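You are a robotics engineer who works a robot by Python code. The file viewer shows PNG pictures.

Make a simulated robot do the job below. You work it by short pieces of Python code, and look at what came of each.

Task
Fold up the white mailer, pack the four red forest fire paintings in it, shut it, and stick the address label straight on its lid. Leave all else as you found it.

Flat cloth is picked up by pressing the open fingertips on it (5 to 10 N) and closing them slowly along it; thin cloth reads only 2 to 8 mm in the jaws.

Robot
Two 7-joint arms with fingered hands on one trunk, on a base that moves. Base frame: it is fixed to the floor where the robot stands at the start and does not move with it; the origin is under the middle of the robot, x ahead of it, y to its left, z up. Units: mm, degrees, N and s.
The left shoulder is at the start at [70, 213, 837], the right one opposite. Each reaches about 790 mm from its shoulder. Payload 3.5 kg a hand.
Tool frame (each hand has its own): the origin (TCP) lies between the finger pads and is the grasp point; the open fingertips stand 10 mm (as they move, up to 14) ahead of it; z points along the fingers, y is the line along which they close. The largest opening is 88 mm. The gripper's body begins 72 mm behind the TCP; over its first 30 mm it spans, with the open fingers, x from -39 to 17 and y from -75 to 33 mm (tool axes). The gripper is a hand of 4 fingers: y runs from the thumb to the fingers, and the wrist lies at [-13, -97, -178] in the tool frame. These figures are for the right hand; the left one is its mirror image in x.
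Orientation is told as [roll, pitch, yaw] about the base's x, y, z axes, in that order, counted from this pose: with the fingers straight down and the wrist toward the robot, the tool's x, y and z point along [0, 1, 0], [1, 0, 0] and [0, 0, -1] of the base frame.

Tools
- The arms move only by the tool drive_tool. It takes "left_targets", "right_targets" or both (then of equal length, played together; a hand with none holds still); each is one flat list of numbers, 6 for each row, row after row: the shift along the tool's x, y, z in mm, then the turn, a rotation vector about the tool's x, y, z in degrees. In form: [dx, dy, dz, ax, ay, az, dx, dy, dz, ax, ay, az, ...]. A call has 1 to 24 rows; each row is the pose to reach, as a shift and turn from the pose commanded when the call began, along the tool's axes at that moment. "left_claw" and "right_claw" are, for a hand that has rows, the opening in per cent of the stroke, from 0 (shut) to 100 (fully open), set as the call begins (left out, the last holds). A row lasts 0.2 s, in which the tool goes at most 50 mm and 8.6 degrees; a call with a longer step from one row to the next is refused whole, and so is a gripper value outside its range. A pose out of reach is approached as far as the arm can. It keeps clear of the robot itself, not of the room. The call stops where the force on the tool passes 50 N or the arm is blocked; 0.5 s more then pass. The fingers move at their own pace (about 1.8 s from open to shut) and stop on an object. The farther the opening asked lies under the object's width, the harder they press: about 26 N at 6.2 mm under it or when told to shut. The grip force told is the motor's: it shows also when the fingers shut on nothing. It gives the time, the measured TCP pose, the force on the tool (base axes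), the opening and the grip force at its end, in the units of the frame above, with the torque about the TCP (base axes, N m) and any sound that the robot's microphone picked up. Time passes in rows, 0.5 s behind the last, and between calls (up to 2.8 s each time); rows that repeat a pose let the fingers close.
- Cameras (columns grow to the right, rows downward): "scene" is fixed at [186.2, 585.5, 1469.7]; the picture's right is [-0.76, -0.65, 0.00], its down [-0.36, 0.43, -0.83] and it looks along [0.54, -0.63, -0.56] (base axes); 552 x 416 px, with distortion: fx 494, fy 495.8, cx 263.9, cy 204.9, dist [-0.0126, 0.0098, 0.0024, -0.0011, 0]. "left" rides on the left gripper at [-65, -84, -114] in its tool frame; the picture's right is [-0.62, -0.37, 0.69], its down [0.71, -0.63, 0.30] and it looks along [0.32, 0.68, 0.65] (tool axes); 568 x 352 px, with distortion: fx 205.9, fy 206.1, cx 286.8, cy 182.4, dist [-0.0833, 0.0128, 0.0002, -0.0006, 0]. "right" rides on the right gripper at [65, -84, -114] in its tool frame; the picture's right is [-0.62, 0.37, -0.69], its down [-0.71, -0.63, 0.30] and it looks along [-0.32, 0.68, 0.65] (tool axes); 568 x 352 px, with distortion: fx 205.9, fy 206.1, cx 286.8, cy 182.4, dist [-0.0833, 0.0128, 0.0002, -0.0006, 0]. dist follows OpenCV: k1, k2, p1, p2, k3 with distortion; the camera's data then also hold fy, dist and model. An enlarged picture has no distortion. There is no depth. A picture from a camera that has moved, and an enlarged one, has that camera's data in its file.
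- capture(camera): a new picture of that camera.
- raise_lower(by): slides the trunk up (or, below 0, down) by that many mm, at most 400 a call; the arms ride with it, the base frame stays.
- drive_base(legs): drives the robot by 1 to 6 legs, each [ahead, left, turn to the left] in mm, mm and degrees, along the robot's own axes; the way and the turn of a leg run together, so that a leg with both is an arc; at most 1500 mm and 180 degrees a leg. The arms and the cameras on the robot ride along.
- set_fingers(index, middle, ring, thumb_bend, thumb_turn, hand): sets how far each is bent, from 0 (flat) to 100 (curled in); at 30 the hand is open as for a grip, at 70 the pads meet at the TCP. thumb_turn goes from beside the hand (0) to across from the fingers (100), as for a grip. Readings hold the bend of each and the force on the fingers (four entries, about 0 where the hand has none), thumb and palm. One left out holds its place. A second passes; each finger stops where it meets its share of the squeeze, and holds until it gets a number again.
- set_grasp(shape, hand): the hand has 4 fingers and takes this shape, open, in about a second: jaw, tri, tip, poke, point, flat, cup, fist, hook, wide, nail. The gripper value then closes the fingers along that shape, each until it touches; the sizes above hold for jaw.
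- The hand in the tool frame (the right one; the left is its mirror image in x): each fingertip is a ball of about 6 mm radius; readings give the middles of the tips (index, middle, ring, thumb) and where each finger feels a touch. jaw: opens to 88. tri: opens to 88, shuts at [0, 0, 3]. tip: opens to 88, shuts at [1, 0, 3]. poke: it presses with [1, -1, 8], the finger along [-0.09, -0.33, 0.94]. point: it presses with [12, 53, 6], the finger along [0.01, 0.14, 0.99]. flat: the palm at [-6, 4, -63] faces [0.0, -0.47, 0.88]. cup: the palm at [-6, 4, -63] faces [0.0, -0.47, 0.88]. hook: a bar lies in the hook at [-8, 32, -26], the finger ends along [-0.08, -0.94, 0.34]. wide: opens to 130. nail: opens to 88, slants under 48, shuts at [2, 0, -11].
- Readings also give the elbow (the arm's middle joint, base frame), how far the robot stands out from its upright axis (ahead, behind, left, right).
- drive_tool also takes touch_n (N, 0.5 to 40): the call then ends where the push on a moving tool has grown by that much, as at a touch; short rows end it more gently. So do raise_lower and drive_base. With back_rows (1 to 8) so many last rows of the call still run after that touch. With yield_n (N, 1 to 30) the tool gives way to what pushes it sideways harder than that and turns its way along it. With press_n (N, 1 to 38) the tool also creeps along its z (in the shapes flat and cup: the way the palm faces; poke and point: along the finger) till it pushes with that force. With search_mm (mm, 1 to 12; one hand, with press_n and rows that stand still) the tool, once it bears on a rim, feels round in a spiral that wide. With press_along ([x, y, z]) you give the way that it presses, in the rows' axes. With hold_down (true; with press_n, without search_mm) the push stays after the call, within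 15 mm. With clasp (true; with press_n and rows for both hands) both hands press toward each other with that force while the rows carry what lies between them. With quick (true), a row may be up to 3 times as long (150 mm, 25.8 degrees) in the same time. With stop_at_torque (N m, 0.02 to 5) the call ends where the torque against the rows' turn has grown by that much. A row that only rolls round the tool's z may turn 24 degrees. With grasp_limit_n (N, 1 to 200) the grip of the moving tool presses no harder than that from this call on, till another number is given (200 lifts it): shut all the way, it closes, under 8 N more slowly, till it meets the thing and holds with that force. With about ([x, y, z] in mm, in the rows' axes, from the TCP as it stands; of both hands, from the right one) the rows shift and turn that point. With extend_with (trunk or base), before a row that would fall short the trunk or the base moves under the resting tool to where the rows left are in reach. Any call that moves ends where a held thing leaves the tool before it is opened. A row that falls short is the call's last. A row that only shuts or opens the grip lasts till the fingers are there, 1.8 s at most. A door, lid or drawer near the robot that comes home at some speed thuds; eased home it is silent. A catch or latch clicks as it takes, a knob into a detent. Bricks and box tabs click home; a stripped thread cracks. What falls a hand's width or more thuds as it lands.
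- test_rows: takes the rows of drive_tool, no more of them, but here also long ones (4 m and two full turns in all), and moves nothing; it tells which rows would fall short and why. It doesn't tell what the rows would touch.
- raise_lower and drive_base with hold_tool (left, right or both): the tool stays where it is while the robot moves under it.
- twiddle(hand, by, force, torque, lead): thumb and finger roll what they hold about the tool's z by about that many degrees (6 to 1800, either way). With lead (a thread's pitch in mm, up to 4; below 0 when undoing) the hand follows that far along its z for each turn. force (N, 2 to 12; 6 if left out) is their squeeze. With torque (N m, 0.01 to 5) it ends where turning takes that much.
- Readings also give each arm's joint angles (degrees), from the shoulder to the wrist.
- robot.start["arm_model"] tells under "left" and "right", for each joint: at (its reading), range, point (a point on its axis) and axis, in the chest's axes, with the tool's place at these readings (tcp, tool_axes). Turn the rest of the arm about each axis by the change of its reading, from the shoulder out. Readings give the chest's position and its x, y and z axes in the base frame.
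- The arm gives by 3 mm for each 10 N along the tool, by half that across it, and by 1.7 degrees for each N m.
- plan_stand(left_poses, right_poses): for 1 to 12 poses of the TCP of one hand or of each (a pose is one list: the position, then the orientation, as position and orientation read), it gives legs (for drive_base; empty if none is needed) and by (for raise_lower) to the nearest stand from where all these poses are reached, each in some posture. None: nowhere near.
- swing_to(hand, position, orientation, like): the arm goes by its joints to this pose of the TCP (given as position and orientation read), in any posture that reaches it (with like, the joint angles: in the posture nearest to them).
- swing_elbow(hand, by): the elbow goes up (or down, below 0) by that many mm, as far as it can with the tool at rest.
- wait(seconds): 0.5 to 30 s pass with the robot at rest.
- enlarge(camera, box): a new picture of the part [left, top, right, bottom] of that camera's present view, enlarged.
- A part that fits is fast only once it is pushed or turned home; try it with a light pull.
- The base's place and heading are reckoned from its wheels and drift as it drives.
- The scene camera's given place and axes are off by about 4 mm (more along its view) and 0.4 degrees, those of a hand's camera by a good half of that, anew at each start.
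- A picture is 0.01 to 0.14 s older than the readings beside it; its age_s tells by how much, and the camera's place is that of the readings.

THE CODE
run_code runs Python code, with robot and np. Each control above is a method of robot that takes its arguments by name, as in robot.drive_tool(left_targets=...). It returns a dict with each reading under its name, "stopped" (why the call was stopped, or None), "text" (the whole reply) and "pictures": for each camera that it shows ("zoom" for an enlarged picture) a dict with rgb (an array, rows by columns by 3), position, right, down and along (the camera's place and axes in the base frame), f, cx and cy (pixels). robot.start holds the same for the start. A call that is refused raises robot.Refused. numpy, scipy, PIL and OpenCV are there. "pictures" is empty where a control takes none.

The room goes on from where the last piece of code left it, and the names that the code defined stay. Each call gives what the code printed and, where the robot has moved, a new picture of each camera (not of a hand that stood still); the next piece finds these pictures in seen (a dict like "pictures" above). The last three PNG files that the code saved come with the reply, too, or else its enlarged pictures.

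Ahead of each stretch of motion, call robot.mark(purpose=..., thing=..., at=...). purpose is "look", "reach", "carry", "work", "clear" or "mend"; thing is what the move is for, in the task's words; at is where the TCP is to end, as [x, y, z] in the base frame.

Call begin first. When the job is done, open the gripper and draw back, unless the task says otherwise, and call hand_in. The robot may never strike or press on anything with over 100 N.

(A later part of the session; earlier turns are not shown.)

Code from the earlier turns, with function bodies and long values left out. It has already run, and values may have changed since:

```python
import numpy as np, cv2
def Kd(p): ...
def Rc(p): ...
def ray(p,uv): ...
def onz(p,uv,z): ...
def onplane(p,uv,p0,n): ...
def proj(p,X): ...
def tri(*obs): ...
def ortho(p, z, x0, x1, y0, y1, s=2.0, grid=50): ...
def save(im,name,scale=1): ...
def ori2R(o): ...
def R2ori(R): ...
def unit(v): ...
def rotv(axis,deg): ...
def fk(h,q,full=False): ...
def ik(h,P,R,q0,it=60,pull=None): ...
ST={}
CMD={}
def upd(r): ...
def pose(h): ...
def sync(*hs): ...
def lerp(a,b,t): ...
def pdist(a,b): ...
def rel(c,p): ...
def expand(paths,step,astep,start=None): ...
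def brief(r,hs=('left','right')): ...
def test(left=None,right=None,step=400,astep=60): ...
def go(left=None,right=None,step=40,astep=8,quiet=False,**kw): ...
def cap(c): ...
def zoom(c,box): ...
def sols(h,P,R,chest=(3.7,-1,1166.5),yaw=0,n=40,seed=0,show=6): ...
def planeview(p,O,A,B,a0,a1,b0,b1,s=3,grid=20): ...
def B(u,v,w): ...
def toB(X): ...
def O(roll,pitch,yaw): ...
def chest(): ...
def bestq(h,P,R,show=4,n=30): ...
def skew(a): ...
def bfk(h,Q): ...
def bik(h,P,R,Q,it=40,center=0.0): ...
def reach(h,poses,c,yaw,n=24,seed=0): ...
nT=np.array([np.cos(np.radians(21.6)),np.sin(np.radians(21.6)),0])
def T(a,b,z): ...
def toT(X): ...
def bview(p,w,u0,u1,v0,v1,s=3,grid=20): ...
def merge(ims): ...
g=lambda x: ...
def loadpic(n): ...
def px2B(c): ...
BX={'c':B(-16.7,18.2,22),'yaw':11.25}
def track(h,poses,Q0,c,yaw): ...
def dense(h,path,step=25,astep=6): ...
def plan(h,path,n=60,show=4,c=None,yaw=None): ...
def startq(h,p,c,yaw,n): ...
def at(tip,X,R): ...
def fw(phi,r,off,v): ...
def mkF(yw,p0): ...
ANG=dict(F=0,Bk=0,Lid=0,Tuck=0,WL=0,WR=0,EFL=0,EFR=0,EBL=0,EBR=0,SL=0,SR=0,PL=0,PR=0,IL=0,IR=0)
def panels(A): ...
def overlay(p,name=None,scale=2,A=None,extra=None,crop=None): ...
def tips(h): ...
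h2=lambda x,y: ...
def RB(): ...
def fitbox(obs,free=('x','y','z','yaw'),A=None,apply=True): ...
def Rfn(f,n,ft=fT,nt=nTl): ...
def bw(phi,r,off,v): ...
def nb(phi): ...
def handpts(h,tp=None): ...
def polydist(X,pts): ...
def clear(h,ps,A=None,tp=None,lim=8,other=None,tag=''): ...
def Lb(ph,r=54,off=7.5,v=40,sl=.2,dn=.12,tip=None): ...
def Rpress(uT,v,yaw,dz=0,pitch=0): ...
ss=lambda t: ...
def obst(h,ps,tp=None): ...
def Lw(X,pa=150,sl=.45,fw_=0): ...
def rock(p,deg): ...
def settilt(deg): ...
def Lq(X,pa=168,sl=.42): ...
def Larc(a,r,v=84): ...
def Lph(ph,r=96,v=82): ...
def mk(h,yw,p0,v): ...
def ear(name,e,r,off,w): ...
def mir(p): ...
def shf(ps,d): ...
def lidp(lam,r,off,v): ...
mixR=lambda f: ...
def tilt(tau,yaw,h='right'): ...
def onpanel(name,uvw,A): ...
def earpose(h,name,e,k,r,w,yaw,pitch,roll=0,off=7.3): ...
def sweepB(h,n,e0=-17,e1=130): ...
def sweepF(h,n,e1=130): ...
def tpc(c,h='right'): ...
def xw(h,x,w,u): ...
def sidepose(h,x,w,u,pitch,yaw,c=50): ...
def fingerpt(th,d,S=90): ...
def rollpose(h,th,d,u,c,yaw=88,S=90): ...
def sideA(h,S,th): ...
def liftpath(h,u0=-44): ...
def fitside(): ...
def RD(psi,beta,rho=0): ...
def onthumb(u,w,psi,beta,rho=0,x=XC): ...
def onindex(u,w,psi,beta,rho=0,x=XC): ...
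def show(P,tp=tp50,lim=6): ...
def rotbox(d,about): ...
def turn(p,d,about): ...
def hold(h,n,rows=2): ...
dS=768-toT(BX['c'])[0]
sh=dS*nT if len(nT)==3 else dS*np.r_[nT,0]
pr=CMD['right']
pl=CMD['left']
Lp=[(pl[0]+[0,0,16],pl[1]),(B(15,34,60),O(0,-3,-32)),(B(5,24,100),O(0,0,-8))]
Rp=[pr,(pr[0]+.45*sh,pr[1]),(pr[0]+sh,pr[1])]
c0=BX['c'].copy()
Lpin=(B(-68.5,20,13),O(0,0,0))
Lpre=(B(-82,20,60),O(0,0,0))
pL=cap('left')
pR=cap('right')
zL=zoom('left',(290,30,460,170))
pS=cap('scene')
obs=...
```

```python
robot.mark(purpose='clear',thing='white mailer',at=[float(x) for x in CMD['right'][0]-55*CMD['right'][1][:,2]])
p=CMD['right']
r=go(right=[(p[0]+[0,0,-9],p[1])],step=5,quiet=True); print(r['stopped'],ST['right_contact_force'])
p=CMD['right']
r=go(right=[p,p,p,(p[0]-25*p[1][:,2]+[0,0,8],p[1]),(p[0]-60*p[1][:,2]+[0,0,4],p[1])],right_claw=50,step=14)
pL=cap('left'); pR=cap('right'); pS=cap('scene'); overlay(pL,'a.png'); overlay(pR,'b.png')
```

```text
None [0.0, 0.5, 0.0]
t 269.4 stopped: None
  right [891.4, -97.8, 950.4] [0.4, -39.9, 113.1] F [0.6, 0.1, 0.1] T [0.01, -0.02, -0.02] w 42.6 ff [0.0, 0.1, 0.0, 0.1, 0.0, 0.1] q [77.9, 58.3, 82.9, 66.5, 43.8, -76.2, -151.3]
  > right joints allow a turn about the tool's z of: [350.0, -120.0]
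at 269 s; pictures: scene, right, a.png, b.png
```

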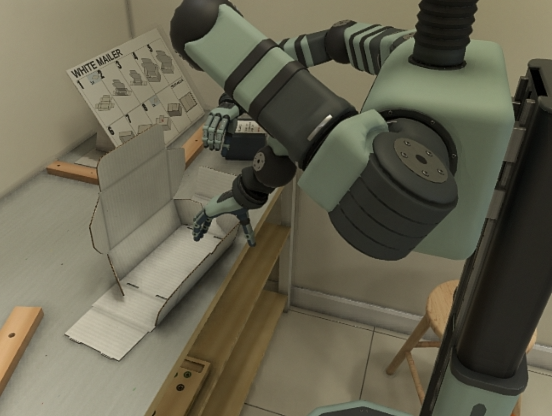

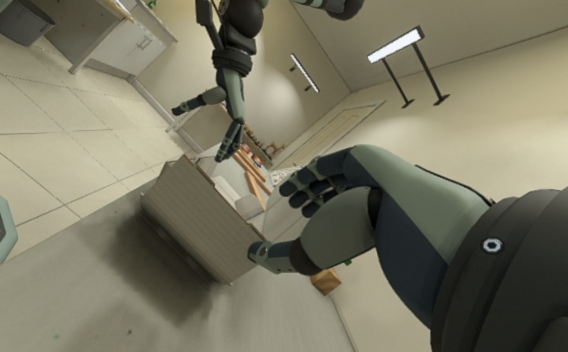

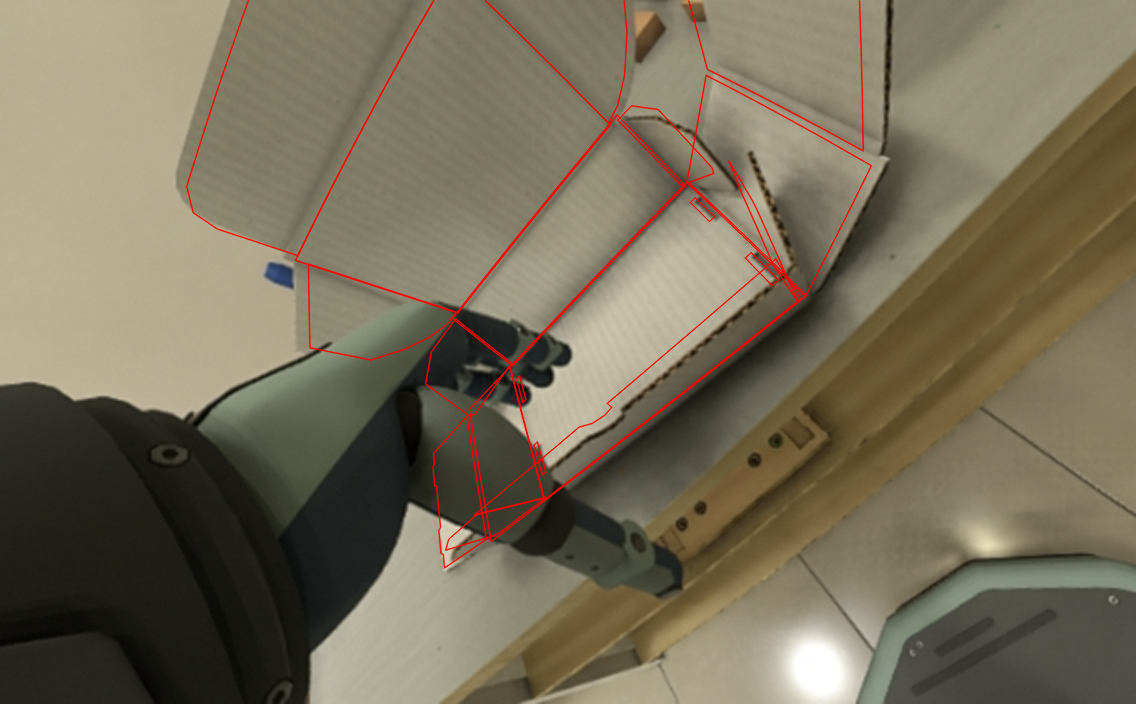

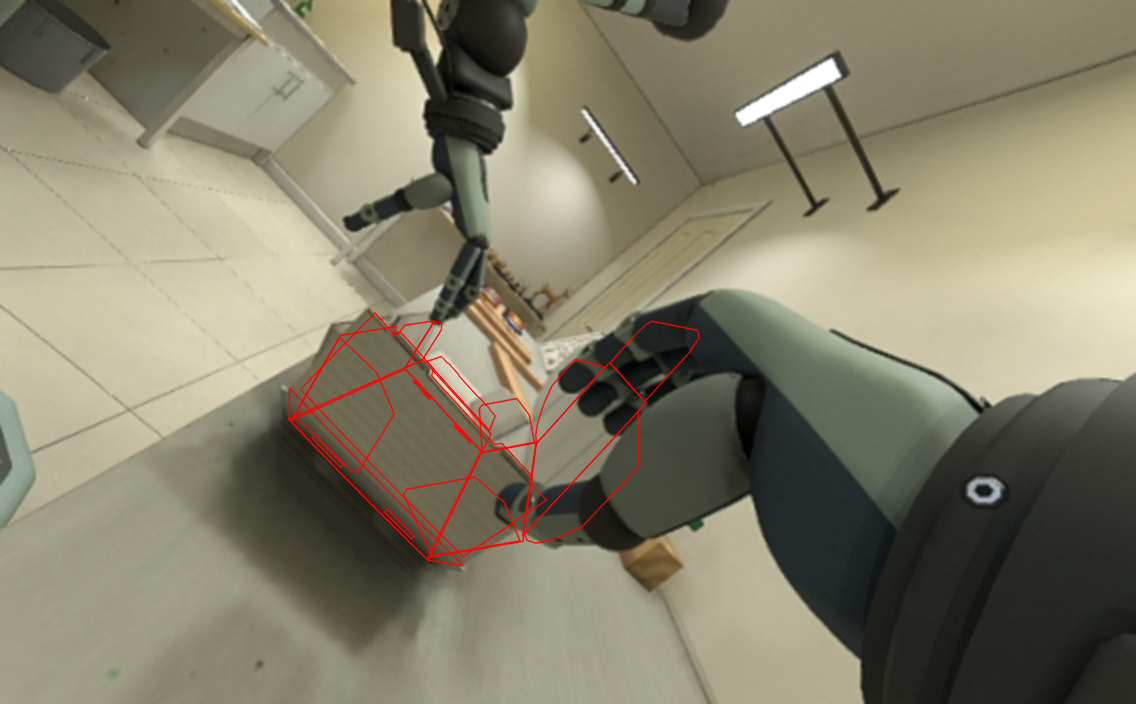

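```python
zL=zoom('left',(250,30,470,260)); 
obs=[(pL,'floor',(48.5,-101,0),h2(698,201)),(pL,'floor',(21.5,-101,0),h2(716,219)),(pL,'floor',(-21.5,-101,0),h2(752,254)),(pL,'floor',(-48.5,-101,0),h2(781,280)),(pL,'F',(-135,-104.5,-1.3),h2(795,266)),(pL,'floor',(-68,-106,-1),h2(810,293)),
(pL,'F',(-135,-10,-1.3),h2(622,410)),(pL,'F',(-135,10,-1.3),h2(578,447)),(pL,'SR',(-67.5,-176.3,-1),h2(887,158)),(pL,'Bk',(135.5,-104.5),h2(620,120)),(pL,'Lid',(265,96.8),h2(290,260)),(pL,'IL',(-60.5,249),h2(446,571)),
(pR,'SR',(-67.5,-176.3,-2.7),h2(282,391)),(pR,'SR',(67.5,-176.3,-2.7),h2(464,571)),(pR,'IR',(-60.5,-249,-2.7),h2(368,310)),(pR,'F',(-135,-104.5,-1.3),h2(333,324)),(pL,'EBR',(118,-166),h2(692,130)),(pL,'EFR',(-118,-166),h2(751,153))]
d=fitbox(obs,free=('x','y','yaw','F','SR','PR','Bk','Lid','EBR','EFR'))
print(toT(BX['c']),toB(pose('left')[0]),toB(pose('right')[0]))
overlay(zL,'a.png'); overlay(pS,'b.png',scale=3,crop=(50,110,320,376)); overlay(pR,'c.png')
```

```text
{'x': 814.2, 'y': 111.3, 'yaw': 13.1, 'F': 70.9, 'SR': 43.9, 'PR': 30.6, 'Bk': 76.4, 'Lid': 14.8, 'EBR': 71.7, 'EFR': 65.7} res [2.4 0.9 0.2 1.  0.7 2.7 2.5 6.9 2.7 2.7 5.7 0.6 0.9 3.9 0.7 3.8 1.3 1. ]
[ 798.015909   -196.29640961  802.79999   ] [-112.84799494  -13.12826666   95.00001   ] [  27.78385173 -221.10418762  147.60001   ]
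at 269 s; pictures: a.png, b.png, c.png
```

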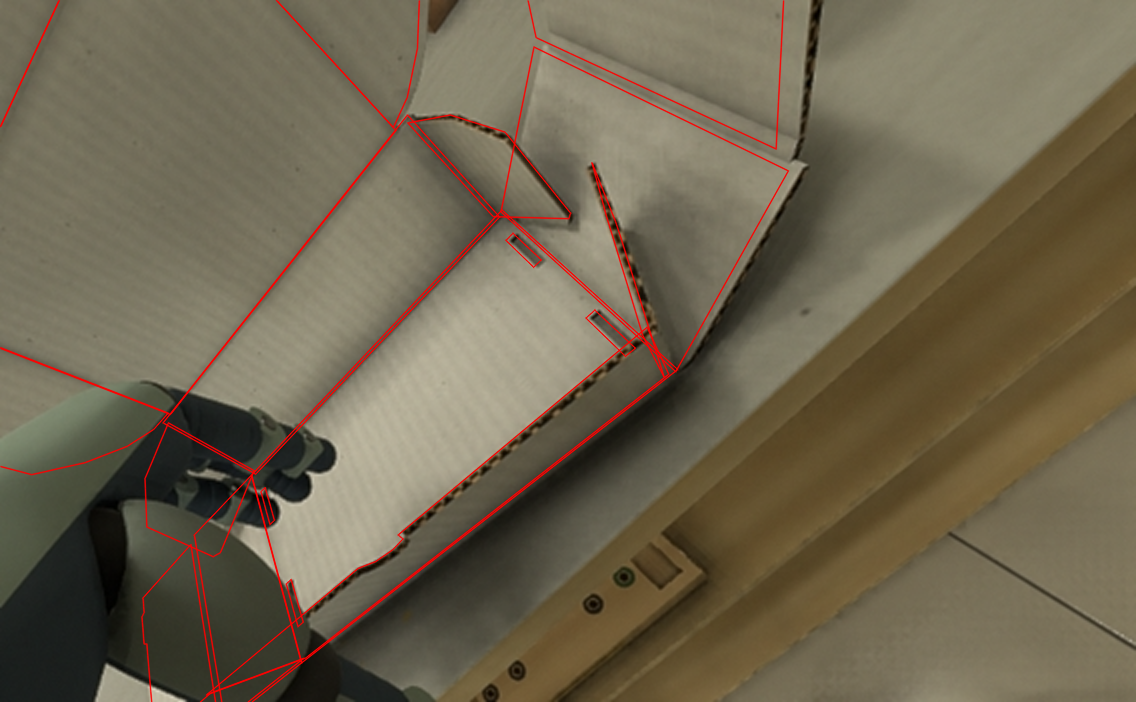

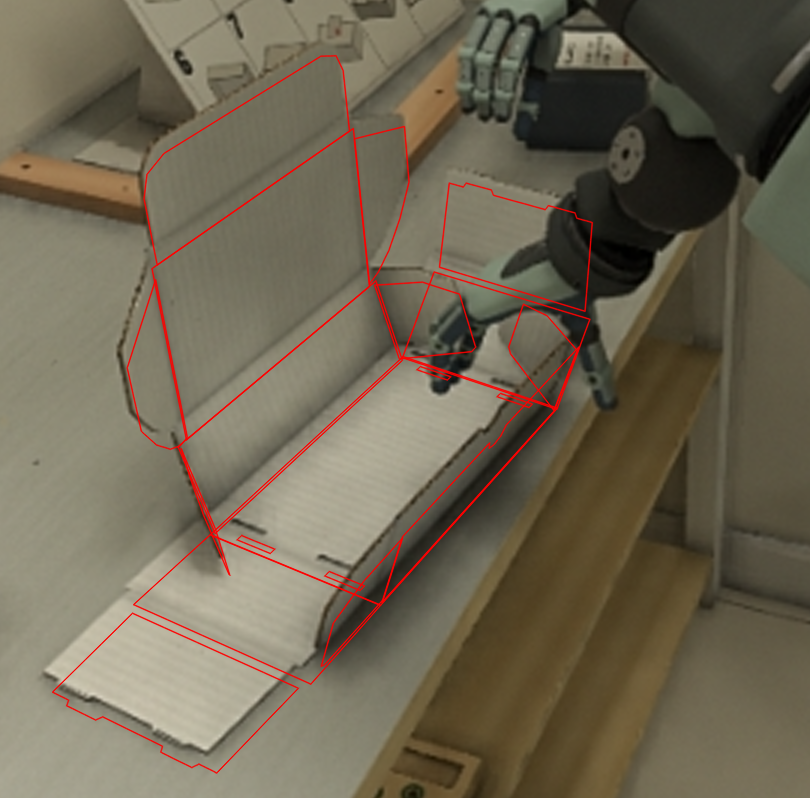

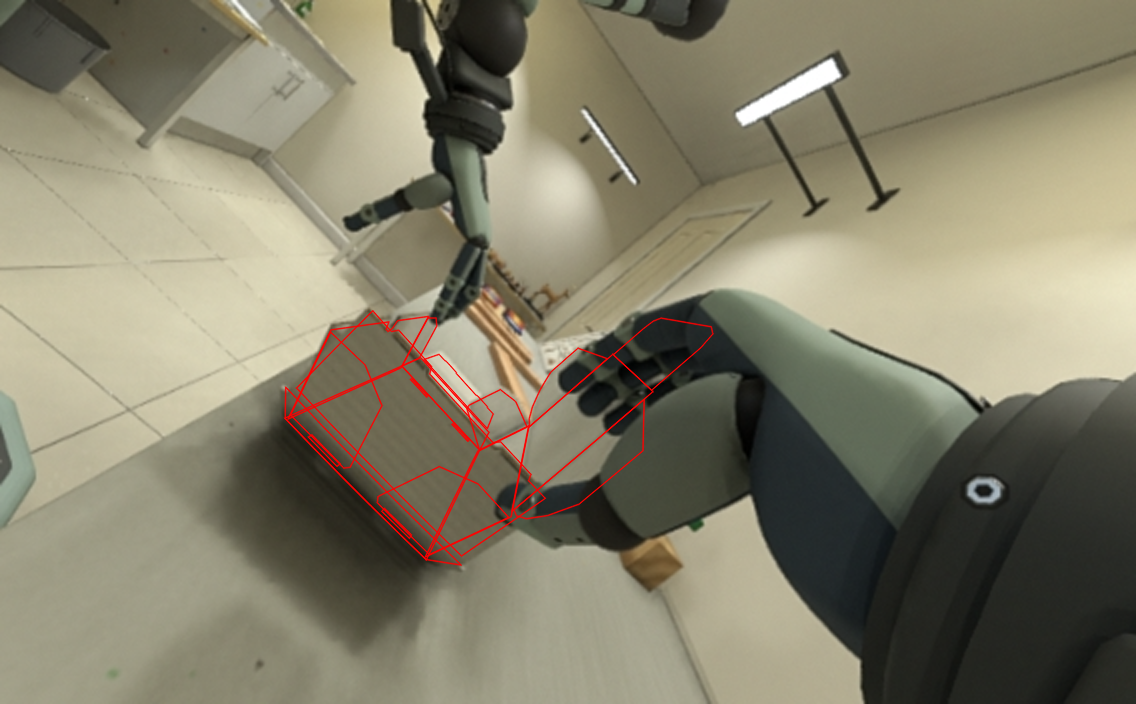

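```python
Lpin=(B(-70,20,13),O(0,0,0))
robot.mark(purpose='reach',thing='white mailer',at=[float(x) for x in Lpin[0]])
W=[(B(-88,18,75),O(0,0,1)),(B(-84,20,15),O(0,0,0))]
t=test(left=W+[Lpin])
if 'every row' in t['text']:
    r=go(left=W,left_claw=55,step=20,astep=6,quiet=True); print(r['stopped'],ST['left_contact_force'],ST['left_width'])
    r=go(left=[Lpin],left_claw=0,step=3)
    print(ST['left_fingertips'],ST['left_touch'])
    ANG['F']=88
    pL=cap('left'); pR=cap('right'); pS=cap('scene'); overlay(pL,'a.png'); overlay(pR,'b.png')
```

```text
every row is in reach
left fingertips at the last pose, as now bent (base frame): [[788.0, 119.0, 812.0], [786.0, 133.0, 811.0], [782.0, 147.0, 814.0], [690.0, 102.0, 814.0]]
  off left 4.0 0.7
None [0.1, -0.3, 0.6] 48.7
  off left 4.4 0.6
t 272.8 stopped: None
  left [738.2, 113.0, 813.7] [0.4, 0.4, 12.9] F [0.0, 0.5, 0.8] T [0.04, 0.0, -0.01] w 14.5 ff [1.0, 0.1, 0.1, 0.0, 0.3, 0.0] q [100.3, -9.7, 43.3, 110.6, 53.1, 40.4, 20.0]
  > left_touch: [[-5.0, 6.1, 5.6], -, -, -]
  > left joints allow a turn about the tool's z of: [170.0, -50.0]
[[-5.3, 10.6, 4.1], [9.2, 11.7, 2.6], [23.5, 9.8, 2.0], [-0.3, -16.2, 2.8]] [[-5.0, 6.1, 5.6], None, None, None]
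at 273 s; pictures: scene, left, a.png, b.png
```

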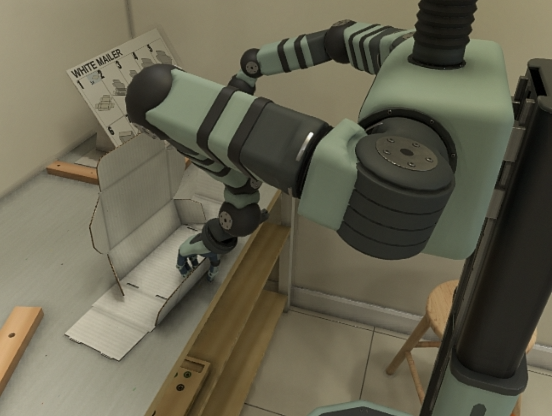

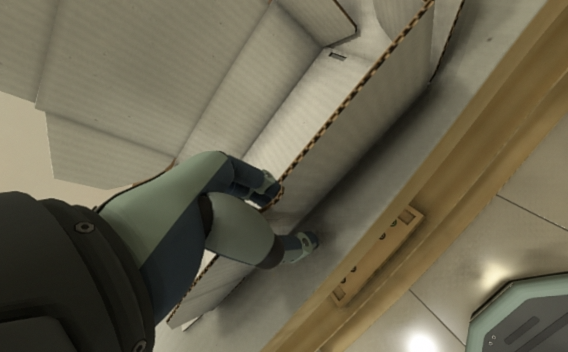

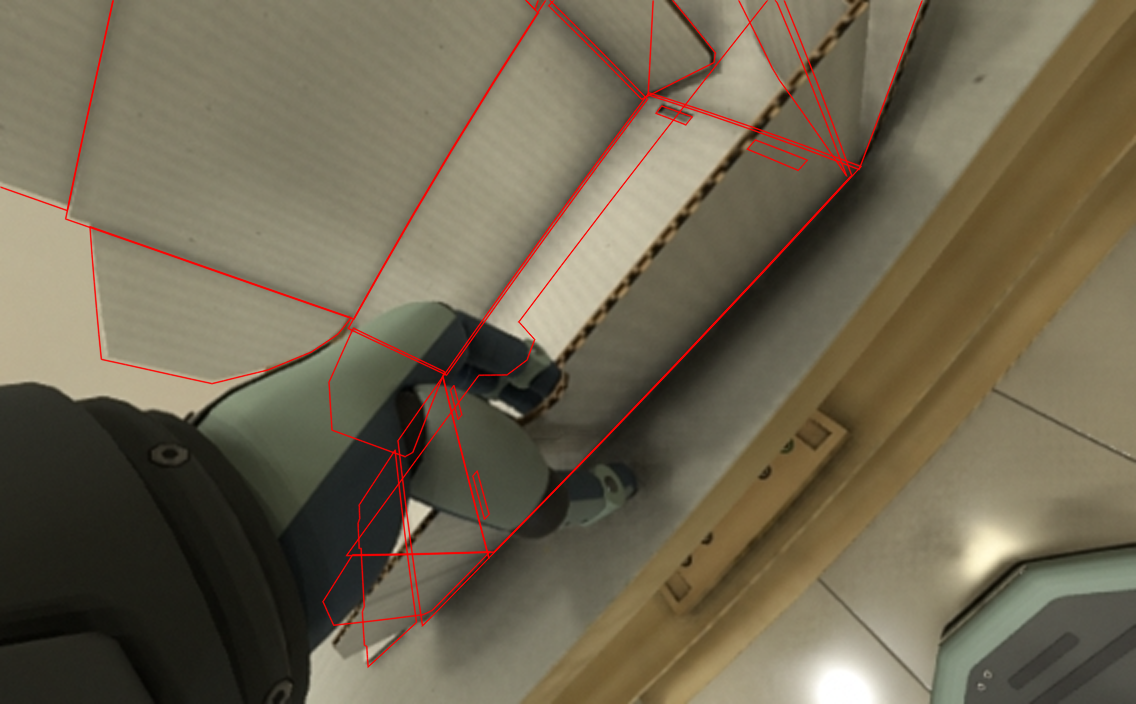

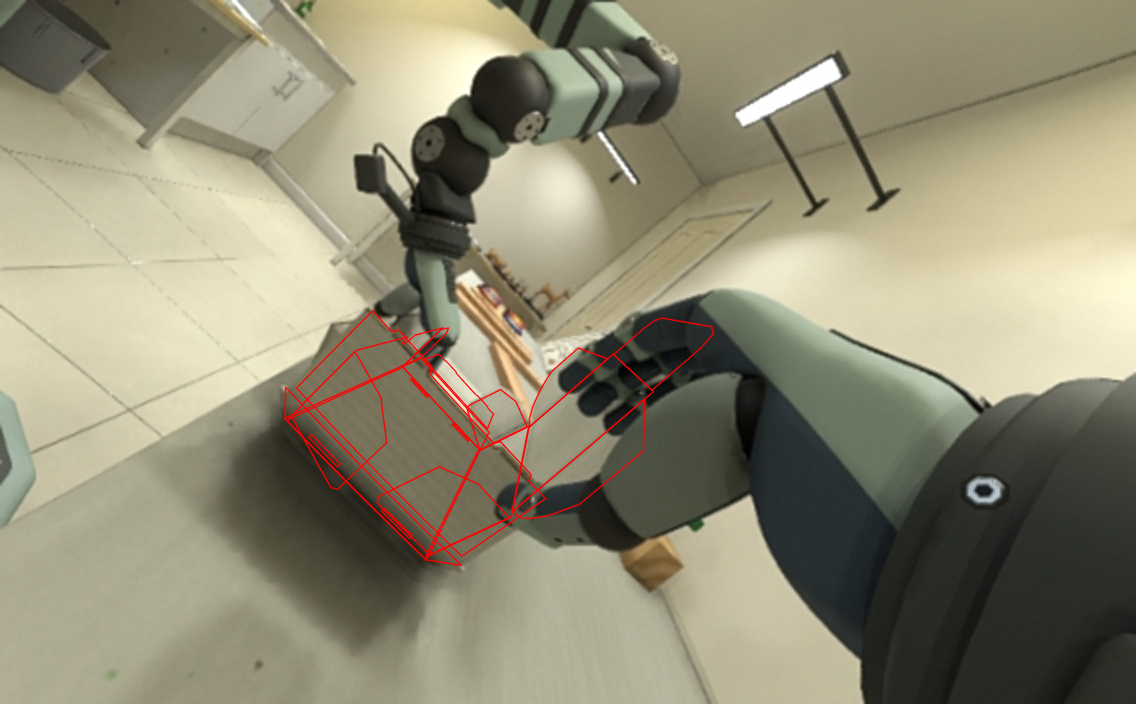

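```python
robot.mark(purpose='work',thing='white mailer',at=[float(x) for x in B(-72,20,8)])
r=hold('left',20,rows=7); brief(r,('left',))
print(ST['left_fingertips'],ST['left_touch'],toB(pose('left')[0]))
pL=cap('left'); pR=cap('right'); pS=cap('scene'); overlay(pL,'a.png'); overlay(pR,'b.png')
```

```text
t 274.7 stopped: None
  left [742.2, 111.7, 811.8] [-0.2, -0.6, 12.9] F [4.2, 0.3, 19.6] T [-0.13, -0.21, 0.0] w 1.7 ff [23.8, 3.6, 0.8, 0.0, 10.7, 0.1] q [99.8, -9.7, 42.6, 109.8, 52.0, 41.8, 19.5]
  > left_mean force: [3.32, 1.06, 16.58]
  > left_touch: [[-7.2, 3.7, 8.7], [8.6, -0.1, 3.9], [22.2, -1.1, -0.2], [-0.3, -2.9, 0.6]]
  > right_mean force: [-0.18, -0.21, 0.06]
  > left joints allow a turn about the tool's z of: [170.0, -50.0]
[[-4.3, 4.0, 3.6], [8.8, 4.1, 2.8], [22.7, 3.8, -0.1], [0.2, -7.1, 1.9]] [[-7.2, 3.7, 8.7], [8.6, -0.1, 3.9], [22.2, -1.1, -0.2], [-0.3, -2.9, 0.6]] [-70.06392287  16.75439013   9.00001   ]
at 275 s; pictures: scene, left, a.png, b.png
```

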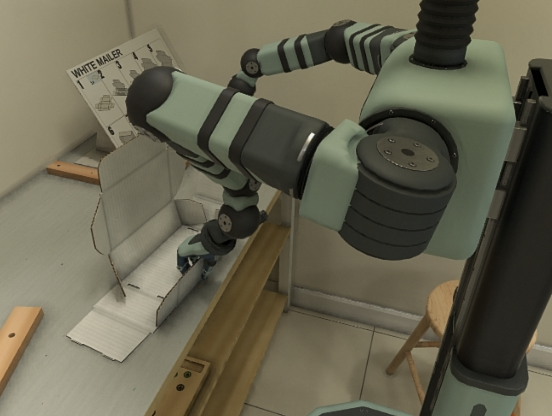

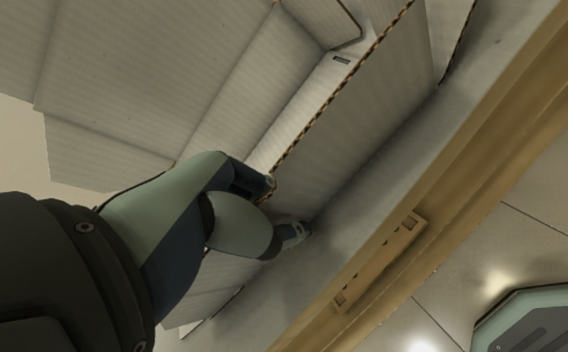

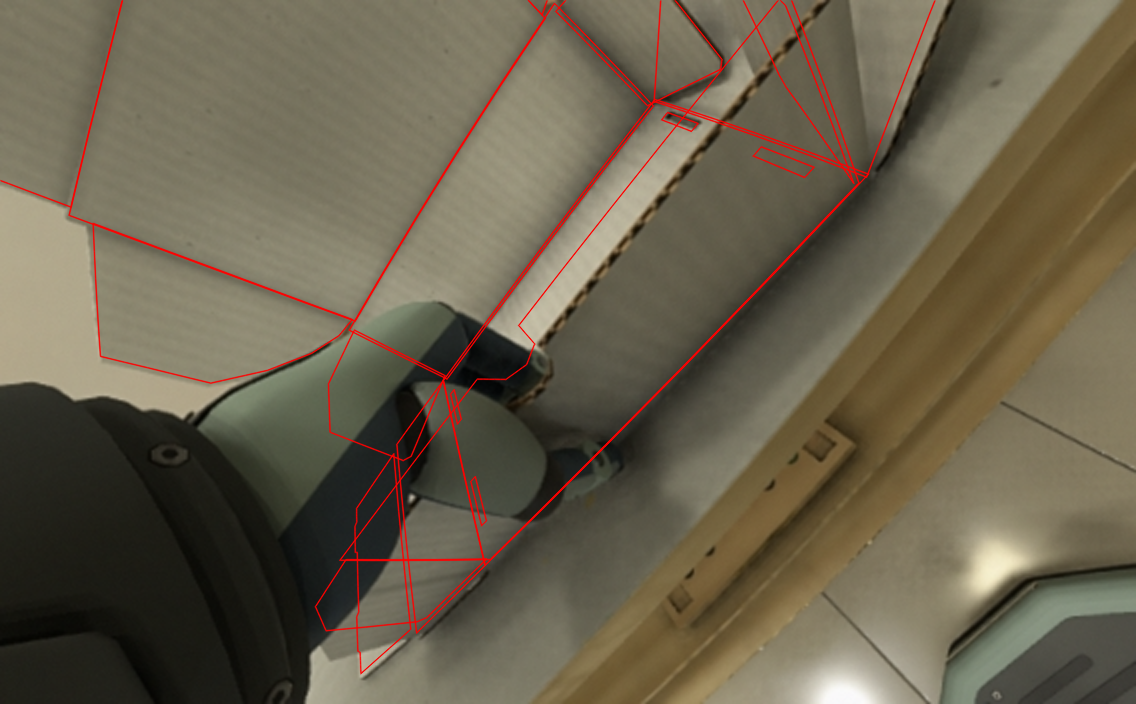

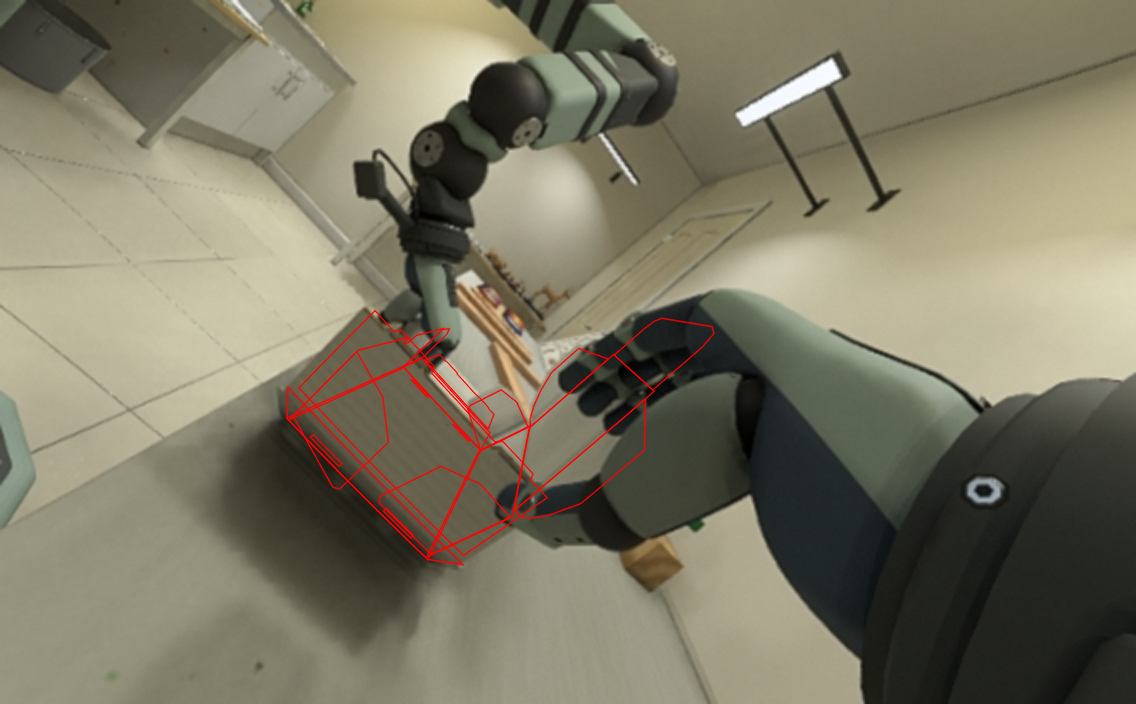

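```python
sync('left'); P0,R0_=CMD['left']; Rn=rotv(RB()[:,1],8.5)@R0_
dn=[float(x) for x in R0_.T@np.array([0,0,-1.])]
r=go(left=[(P0,Rn)]*2,astep=3,press_n=22,hold_down=True,press_along=dn)
print(ST['left_fingertips'],ST['left_touch'],toB(pose('left')[0]))
ANG['F']=90
pL=cap('left'); pR=cap('right'); overlay(pL,'a.png'); overlay(pR,'b.png')
```

```text
t 276.0 stopped: None
  left [744.4, 112.1, 812.1] [-0.4, 7.6, 13.2] F [6.1, 1.4, 20.0] T [-0.19, -0.25, -0.04] w 0.0 ff [38.5, 7.0, 0.9, 0.0, 21.8, 0.0] q [101.5, -6.4, 43.9, 106.6, 46.6, 30.1, 11.2]
  > left_touch: [[-6.1, 1.1, 6.6], [8.0, -0.3, 3.9], [23.4, -1.2, 0.5], [-0.3, -4.0, 1.0]]
  > left joints allow a turn about the tool's z of: [190.0, -50.0]
[[-4.5, 2.0, 3.1], [8.1, 3.5, 3.0], [22.7, 3.3, -1.1], [0.2, -7.1, 1.9]] [[-6.1, 1.1, 6.6], [8.0, -0.3, 3.9], [23.4, -1.2, 0.5], [-0.3, -4.0, 1.0]] [-67.8305088   16.64547918   9.30001   ]
at 276 s; pictures: scene, left, a.png, b.png
```

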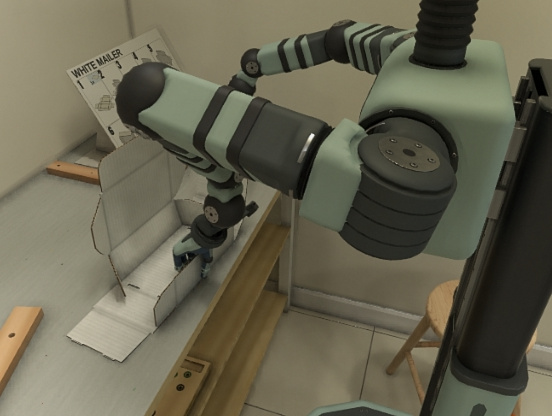

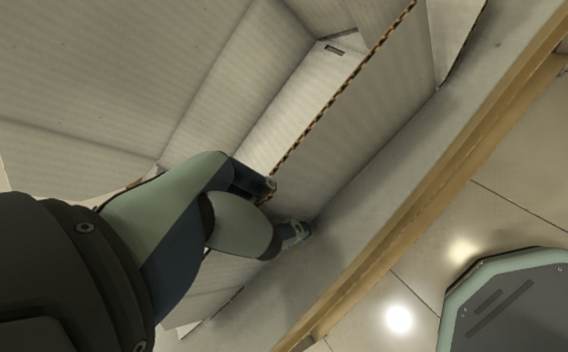

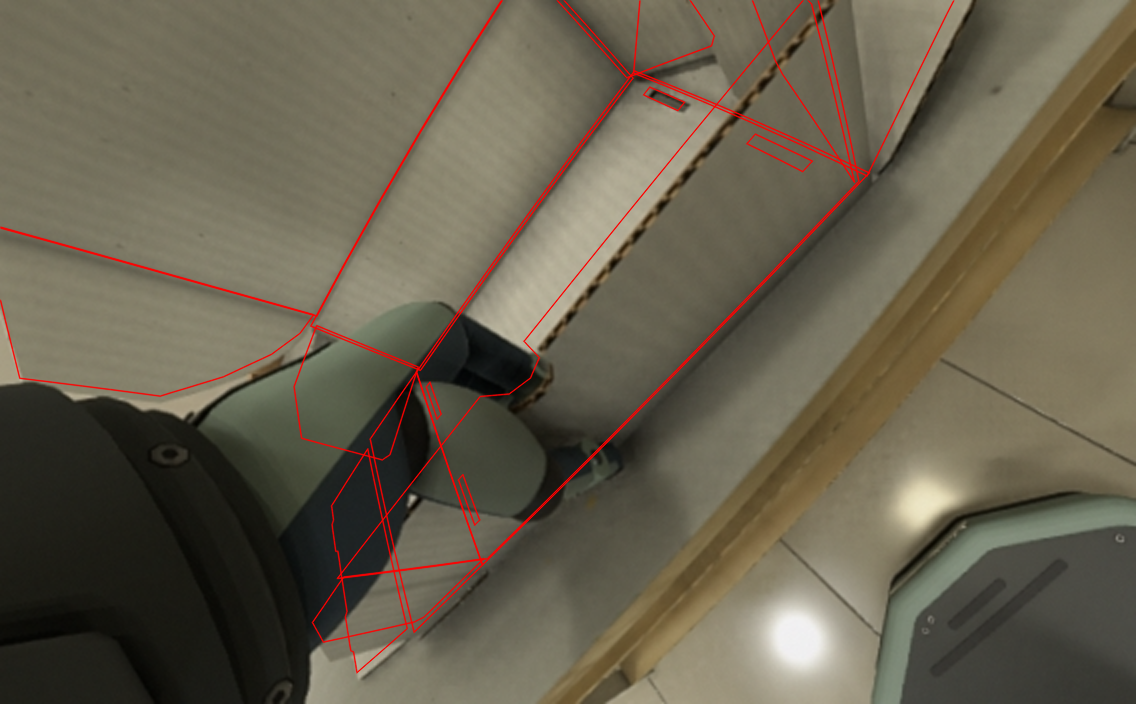

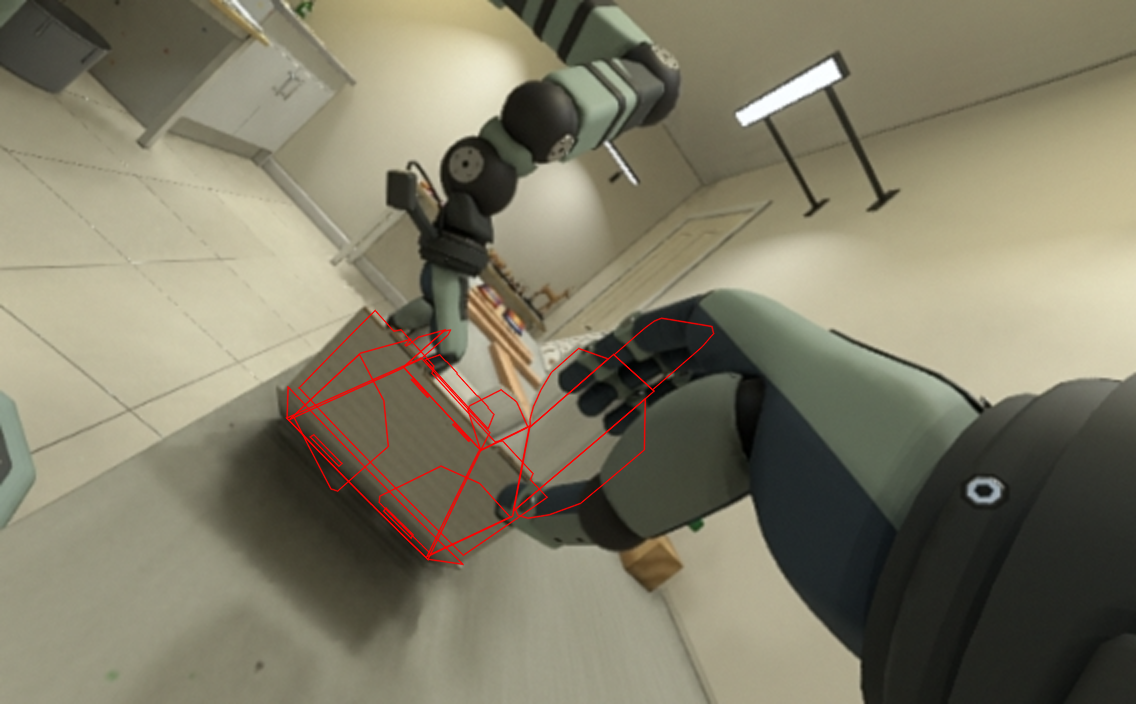

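```python
obs=[(pL,'floor',(48.5,-101,0),h2(651,93)),(pL,'floor',(21.5,-101,0),h2(687,108)),(pL,'F',(-135,-10,-1.3),h2(543,349)),(pL,'F',[(-135,-104.5,-1.3),(-135,104.5,-1.3)],h2(825,8)),(pL,'floor',(-68,-107,-1.3),h2(873,178)),(pL,'IL',(-60.5,249,-1),h2(360,677)),
(pL,'floor',[(-69.6,-100,-2),(-69.6,100,-2)],h2(700,362)),(pL,'Bk',[(135.5,-104.5),(135.5,104.5)],h2(420,140)),(pL,'Lid',[(140,96.8),(265,96.8)],h2(20,240)),
(pR,'SR',(-67.5,-176.3,-2.7),h2(277,387)),(pR,'SR',(67.5,-176.3,-2.7),h2(461,570)),(pR,'IR',(-60.5,-249,-2.7),h2(364,308))]
d=fitbox(obs,free=('x','y','yaw','F','SR','PR','Bk','Lid'))
Lh=pose('left'); tpL=np.array(ST['left_fingertips']); sync('right')
Aup={**ANG}
XO=-7.5
def onwall(S,r,u,psi,beta,rho=0):
    a=np.radians(S); return onthumb(u,-1.3+r*np.sin(a)-8*np.cos(a),psi,beta,rho,x=-r*np.cos(a)-8*np.sin(a))
E1=[('p0',{},(xw('right',-135,105,30),RD(2,38,-55))),('p1',{},onthumb(30,45,-4,22,-18,-100)),('p2',{},onthumb(36,35,0,18,-8,-66)),
('s50',{'SR':50},onwall(50,56,38,0,18,-5)),('s65',{'SR':65},onwall(65,52,42,2,19,0)),('s78',{'SR':78,'EBR':82,'EFR':82},onwall(78,49,45,12,20,0)),('s86',{'SR':86,'EBR':88,'EFR':88},onwall(86,48,45,22,20,0)),('pull',{'SR':89,'EBR':88,'EFR':88,'Bk':89},onthumb(18,47,22,20,0,XO))]
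show(E1); t=test(right=[p for _,_,p in E1])
```

```text
{'x': 812.5, 'y': 109.6, 'yaw': 13.4, 'F': 87.4, 'SR': 43.9, 'PR': 29.0, 'Bk': 84.4, 'Lid': 3.7} res [1.7 1.7 1.5 0.1 1.6 0.3 1.4 0.  0.  1.3 2.4 1.2]
p0 ix[  42. -224.  123.] rg[  65. -235.  112.] th[  14. -256.   85.] {}
p1 ix[  84. -202.   65.] rg[  91. -215.   42.] th[  30. -208.   45.] {}
p2 ix[  92. -169.   47.] rg[  96. -180.   21.] th[  36. -174.   35.] {}
s50 ix[  95. -146.   45.] rg[  97. -157.   20.] th[  38. -150.   36.] {'SR:thumb2': 1}
s65 ix[  99. -133.   47.] rg[ 100. -144.   21.] th[  42. -137.   42.] {'SR:thumb2': 1}
s78 ix[ 101. -111.   49.] rg[ 103. -123.   24.] th[  45. -126.   45.] {'SR:thumb2': 1}
s86 ix[ 97. -95.  50.] rg[ 102. -106.   25.] th[  45. -119.   46.] {'SR:thumb2': 1}
pull ix[ 70. -91.  51.] rg[  75. -103.   26.] th[  18. -115.   47.] {'Bk:index2': -5, 'Bk:middle2': -2, 'SR:thumb2': -1, 'Bk:ring2': 0, 'EBR:index2': 1, 'EBR:ring2': 1, 'EBR:middle2': 2, 'EBR:thumb2': 2, 'SR:ring2': 2, 'SR:index2': 4, 'SR:middle2': 5}
every row is in reach
right fingertips at the last pose, as now bent (base frame): [[903.0, 39.0, 855.0], [905.0, 35.0, 842.0], [910.0, 28.0, 829.0], [858.0, 5.0, 850.0]]
at 276 s; pictures: scene
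```

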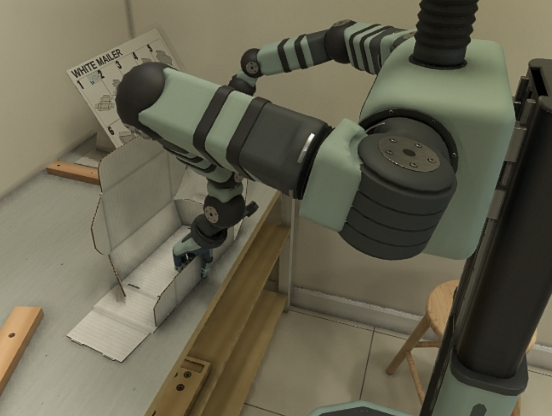

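```python
ANG.update(Bk=76,Lid=14)
WR_=np.array([-13,-97,-178.])
for tag,_,p in E1: print(tag,toT(p[0]+p[1]@WR_).round())
print(toT(pose('right')[0]+pose('right')[1]@WR_).round(),toT(np.array(ST['right_elbow'])).round())
ok=min(toT(p[0]+p[1]@WR_)[1] for _,_,p in E1)>-615
if ok:
    robot.mark(purpose='work',thing='white mailer',at=[float(x) for x in E1[-1][2][0]])
    r=go(right=[p for _,_,p in E1[:-1]],step=[24,24,20,12,10,10,8],astep=7)
    print(toB(tips('right')).round(1),(RB().T@np.array(ST['right_contact_force'])).round(1),toT(np.array(ST['right_elbow'])).round())
    ANG.update(SR=86,EBR=87,EFR=87)
    pL=cap('left'); pR=cap('right'); overlay(pL,'a.png'); overlay(pR,'b.png')
```

```text
p0 [ 725. -629.  949.]
p1 [ 699. -570.  884.]
p2 [ 716. -541.  872.]
s50 [ 721. -517.  877.]
s65 [ 732. -505.  892.]
s78 [ 766. -506.  897.]
s86 [ 799. -506.  898.]
pull [ 773. -499.  899.]
[ 811. -608. 1024.] [ 565. -609. 1160.]
at 276 s; pictures: none, as the robot has not moved
```

```python
robot.mark(purpose='work',thing='white mailer',at=[float(x) for x in E1[-1][2][0]])
r=go(right=[p for _,_,p in E1[:-1]],step=[24,24,20,12,10,10,8],astep=7)
print(toB(tips('right')).round(1),(RB().T@np.array(ST['right_contact_force'])).round(1),toT(np.array(ST['right_elbow'])).round())
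ANG.update(SR=86,EBR=87,EFR=87)
pL=cap('left'); pR=cap('right'); overlay(pL,'a.png'); overlay(pR,'b.png')
```

```text
t 281.2 stopped: None
  right [909.3, 20.1, 850.8] [69.9, -0.2, 35.8] F [0.2, -0.3, 0.6] T [0.02, -0.01, 0.04] w 44.2 ff [0.0, 0.0, 0.1, 0.0, 1.5, 0.0] q [45.7, 45.9, 109.1, 65.3, 18.2, -41.3, -58.7]
  > left_touch: [[-4.8, 1.1, 6.2], [5.1, -1.0, 3.8], [23.3, -0.6, -0.2], [0.2, -4.2, 0.7]]
  > right_touch: [-, -, -, [2.6, -30.7, 8.7]]
  > right joints allow a turn about the tool's z of: [90.0, -40.0]
[[  97.3  -94.1   52.4]
 [  99.7  -99.3   38.4]
 [ 102.7 -105.7   26. ]
 [  46.  -119.1   47. ]] [ 0.1 -0.3  0.6] [ 553. -568. 1052.]
at 281 s; pictures: scene, right, a.png, b.png
```

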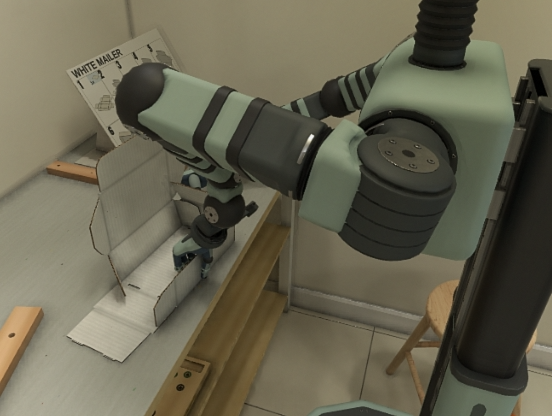

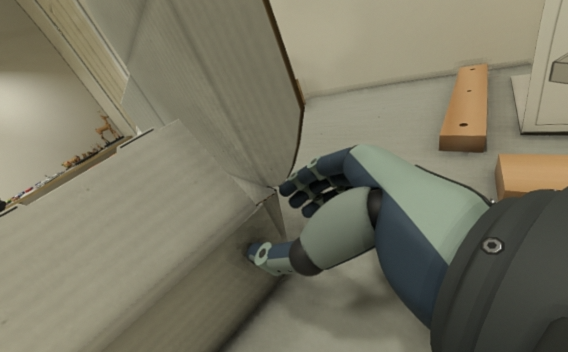

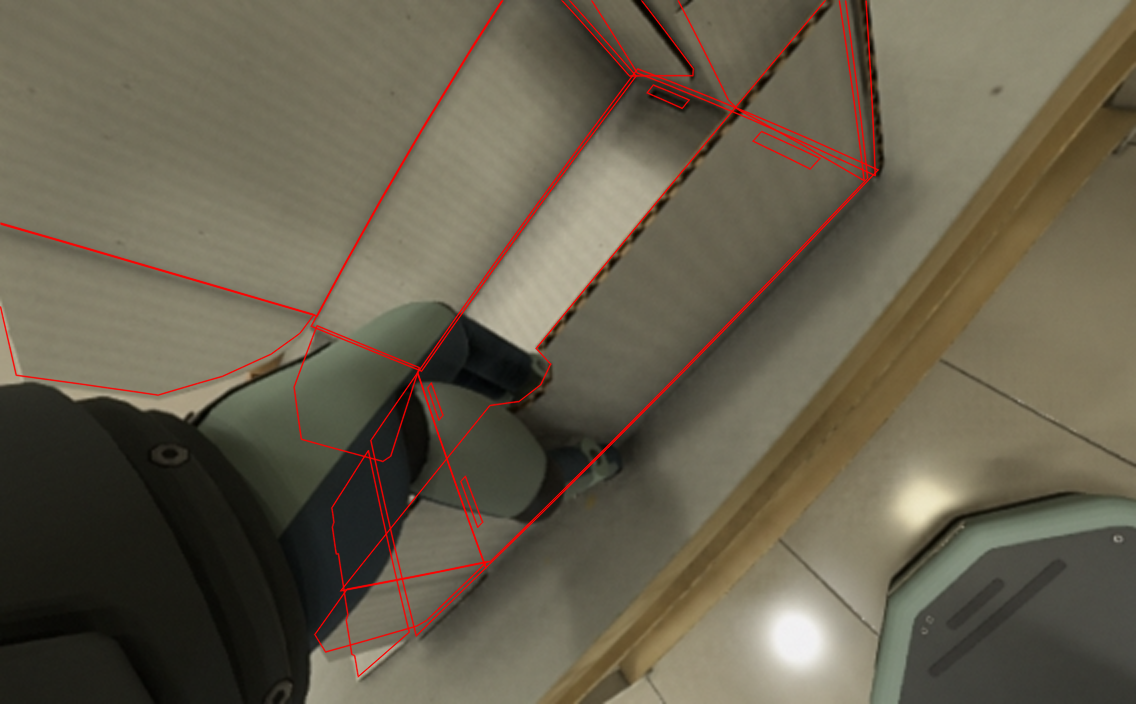

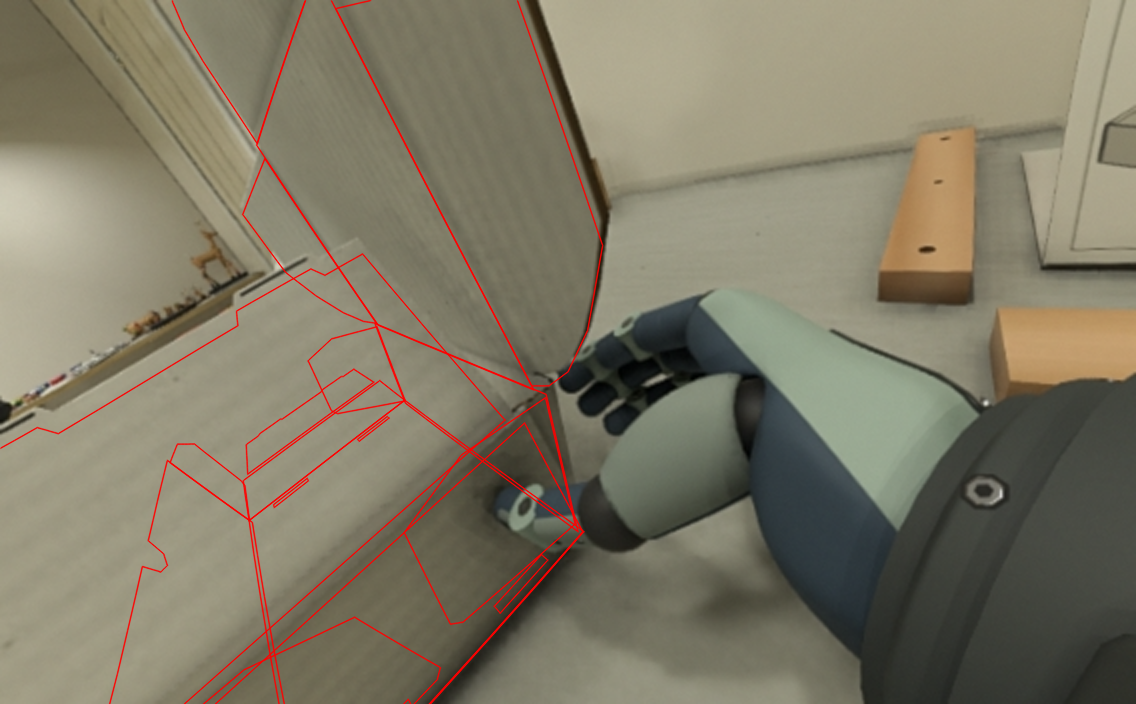

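```python
r=go(right=[onthumb(21,47,22,20,0,-11),onthumb(18,47,22,20,0,-9)],step=[6,3])
print(toB(tips('right')).round(1),(RB().T@np.array(ST['right_contact_force'])).round(1))
ANG.update(Bk=89,SR=89,EBR=88,EFR=88,Lid=8)
pL=cap('left'); pR=cap('right'); overlay(pL,'a.png'); overlay(pR,'b.png')
```

```text
t 282.9 stopped: None
  right [883.7, 15.5, 850.7] [69.9, -0.2, 35.4] F [5.0, -2.9, -0.1] T [0.02, 0.01, 0.02] w 44.6 ff [2.7, 0.2, 0.1, 0.1, 2.2, 0.1] q [41.7, 50.4, 110.4, 74.6, 15.4, -36.9, -57.5]
  > left_touch: [[-4.9, 0.7, 4.9], [7.6, -0.7, 4.3], [22.8, -1.7, -1.5], [0.5, -4.7, 1.0]]
  > right_touch: [[6.1, 26.0, 4.8], -, -, [2.7, -31.3, 9.0]]
  > right joints allow a turn about the tool's z of: [100.0, -50.0]
[[  72.3  -93.3   51.8]
 [  73.8  -98.1   38.3]
 [  76.7 -104.4   25.9]
 [  20.  -117.5   46.9]] [ 4.2 -4.  -0.1]
at 283 s; pictures: scene, right, a.png, b.png
```

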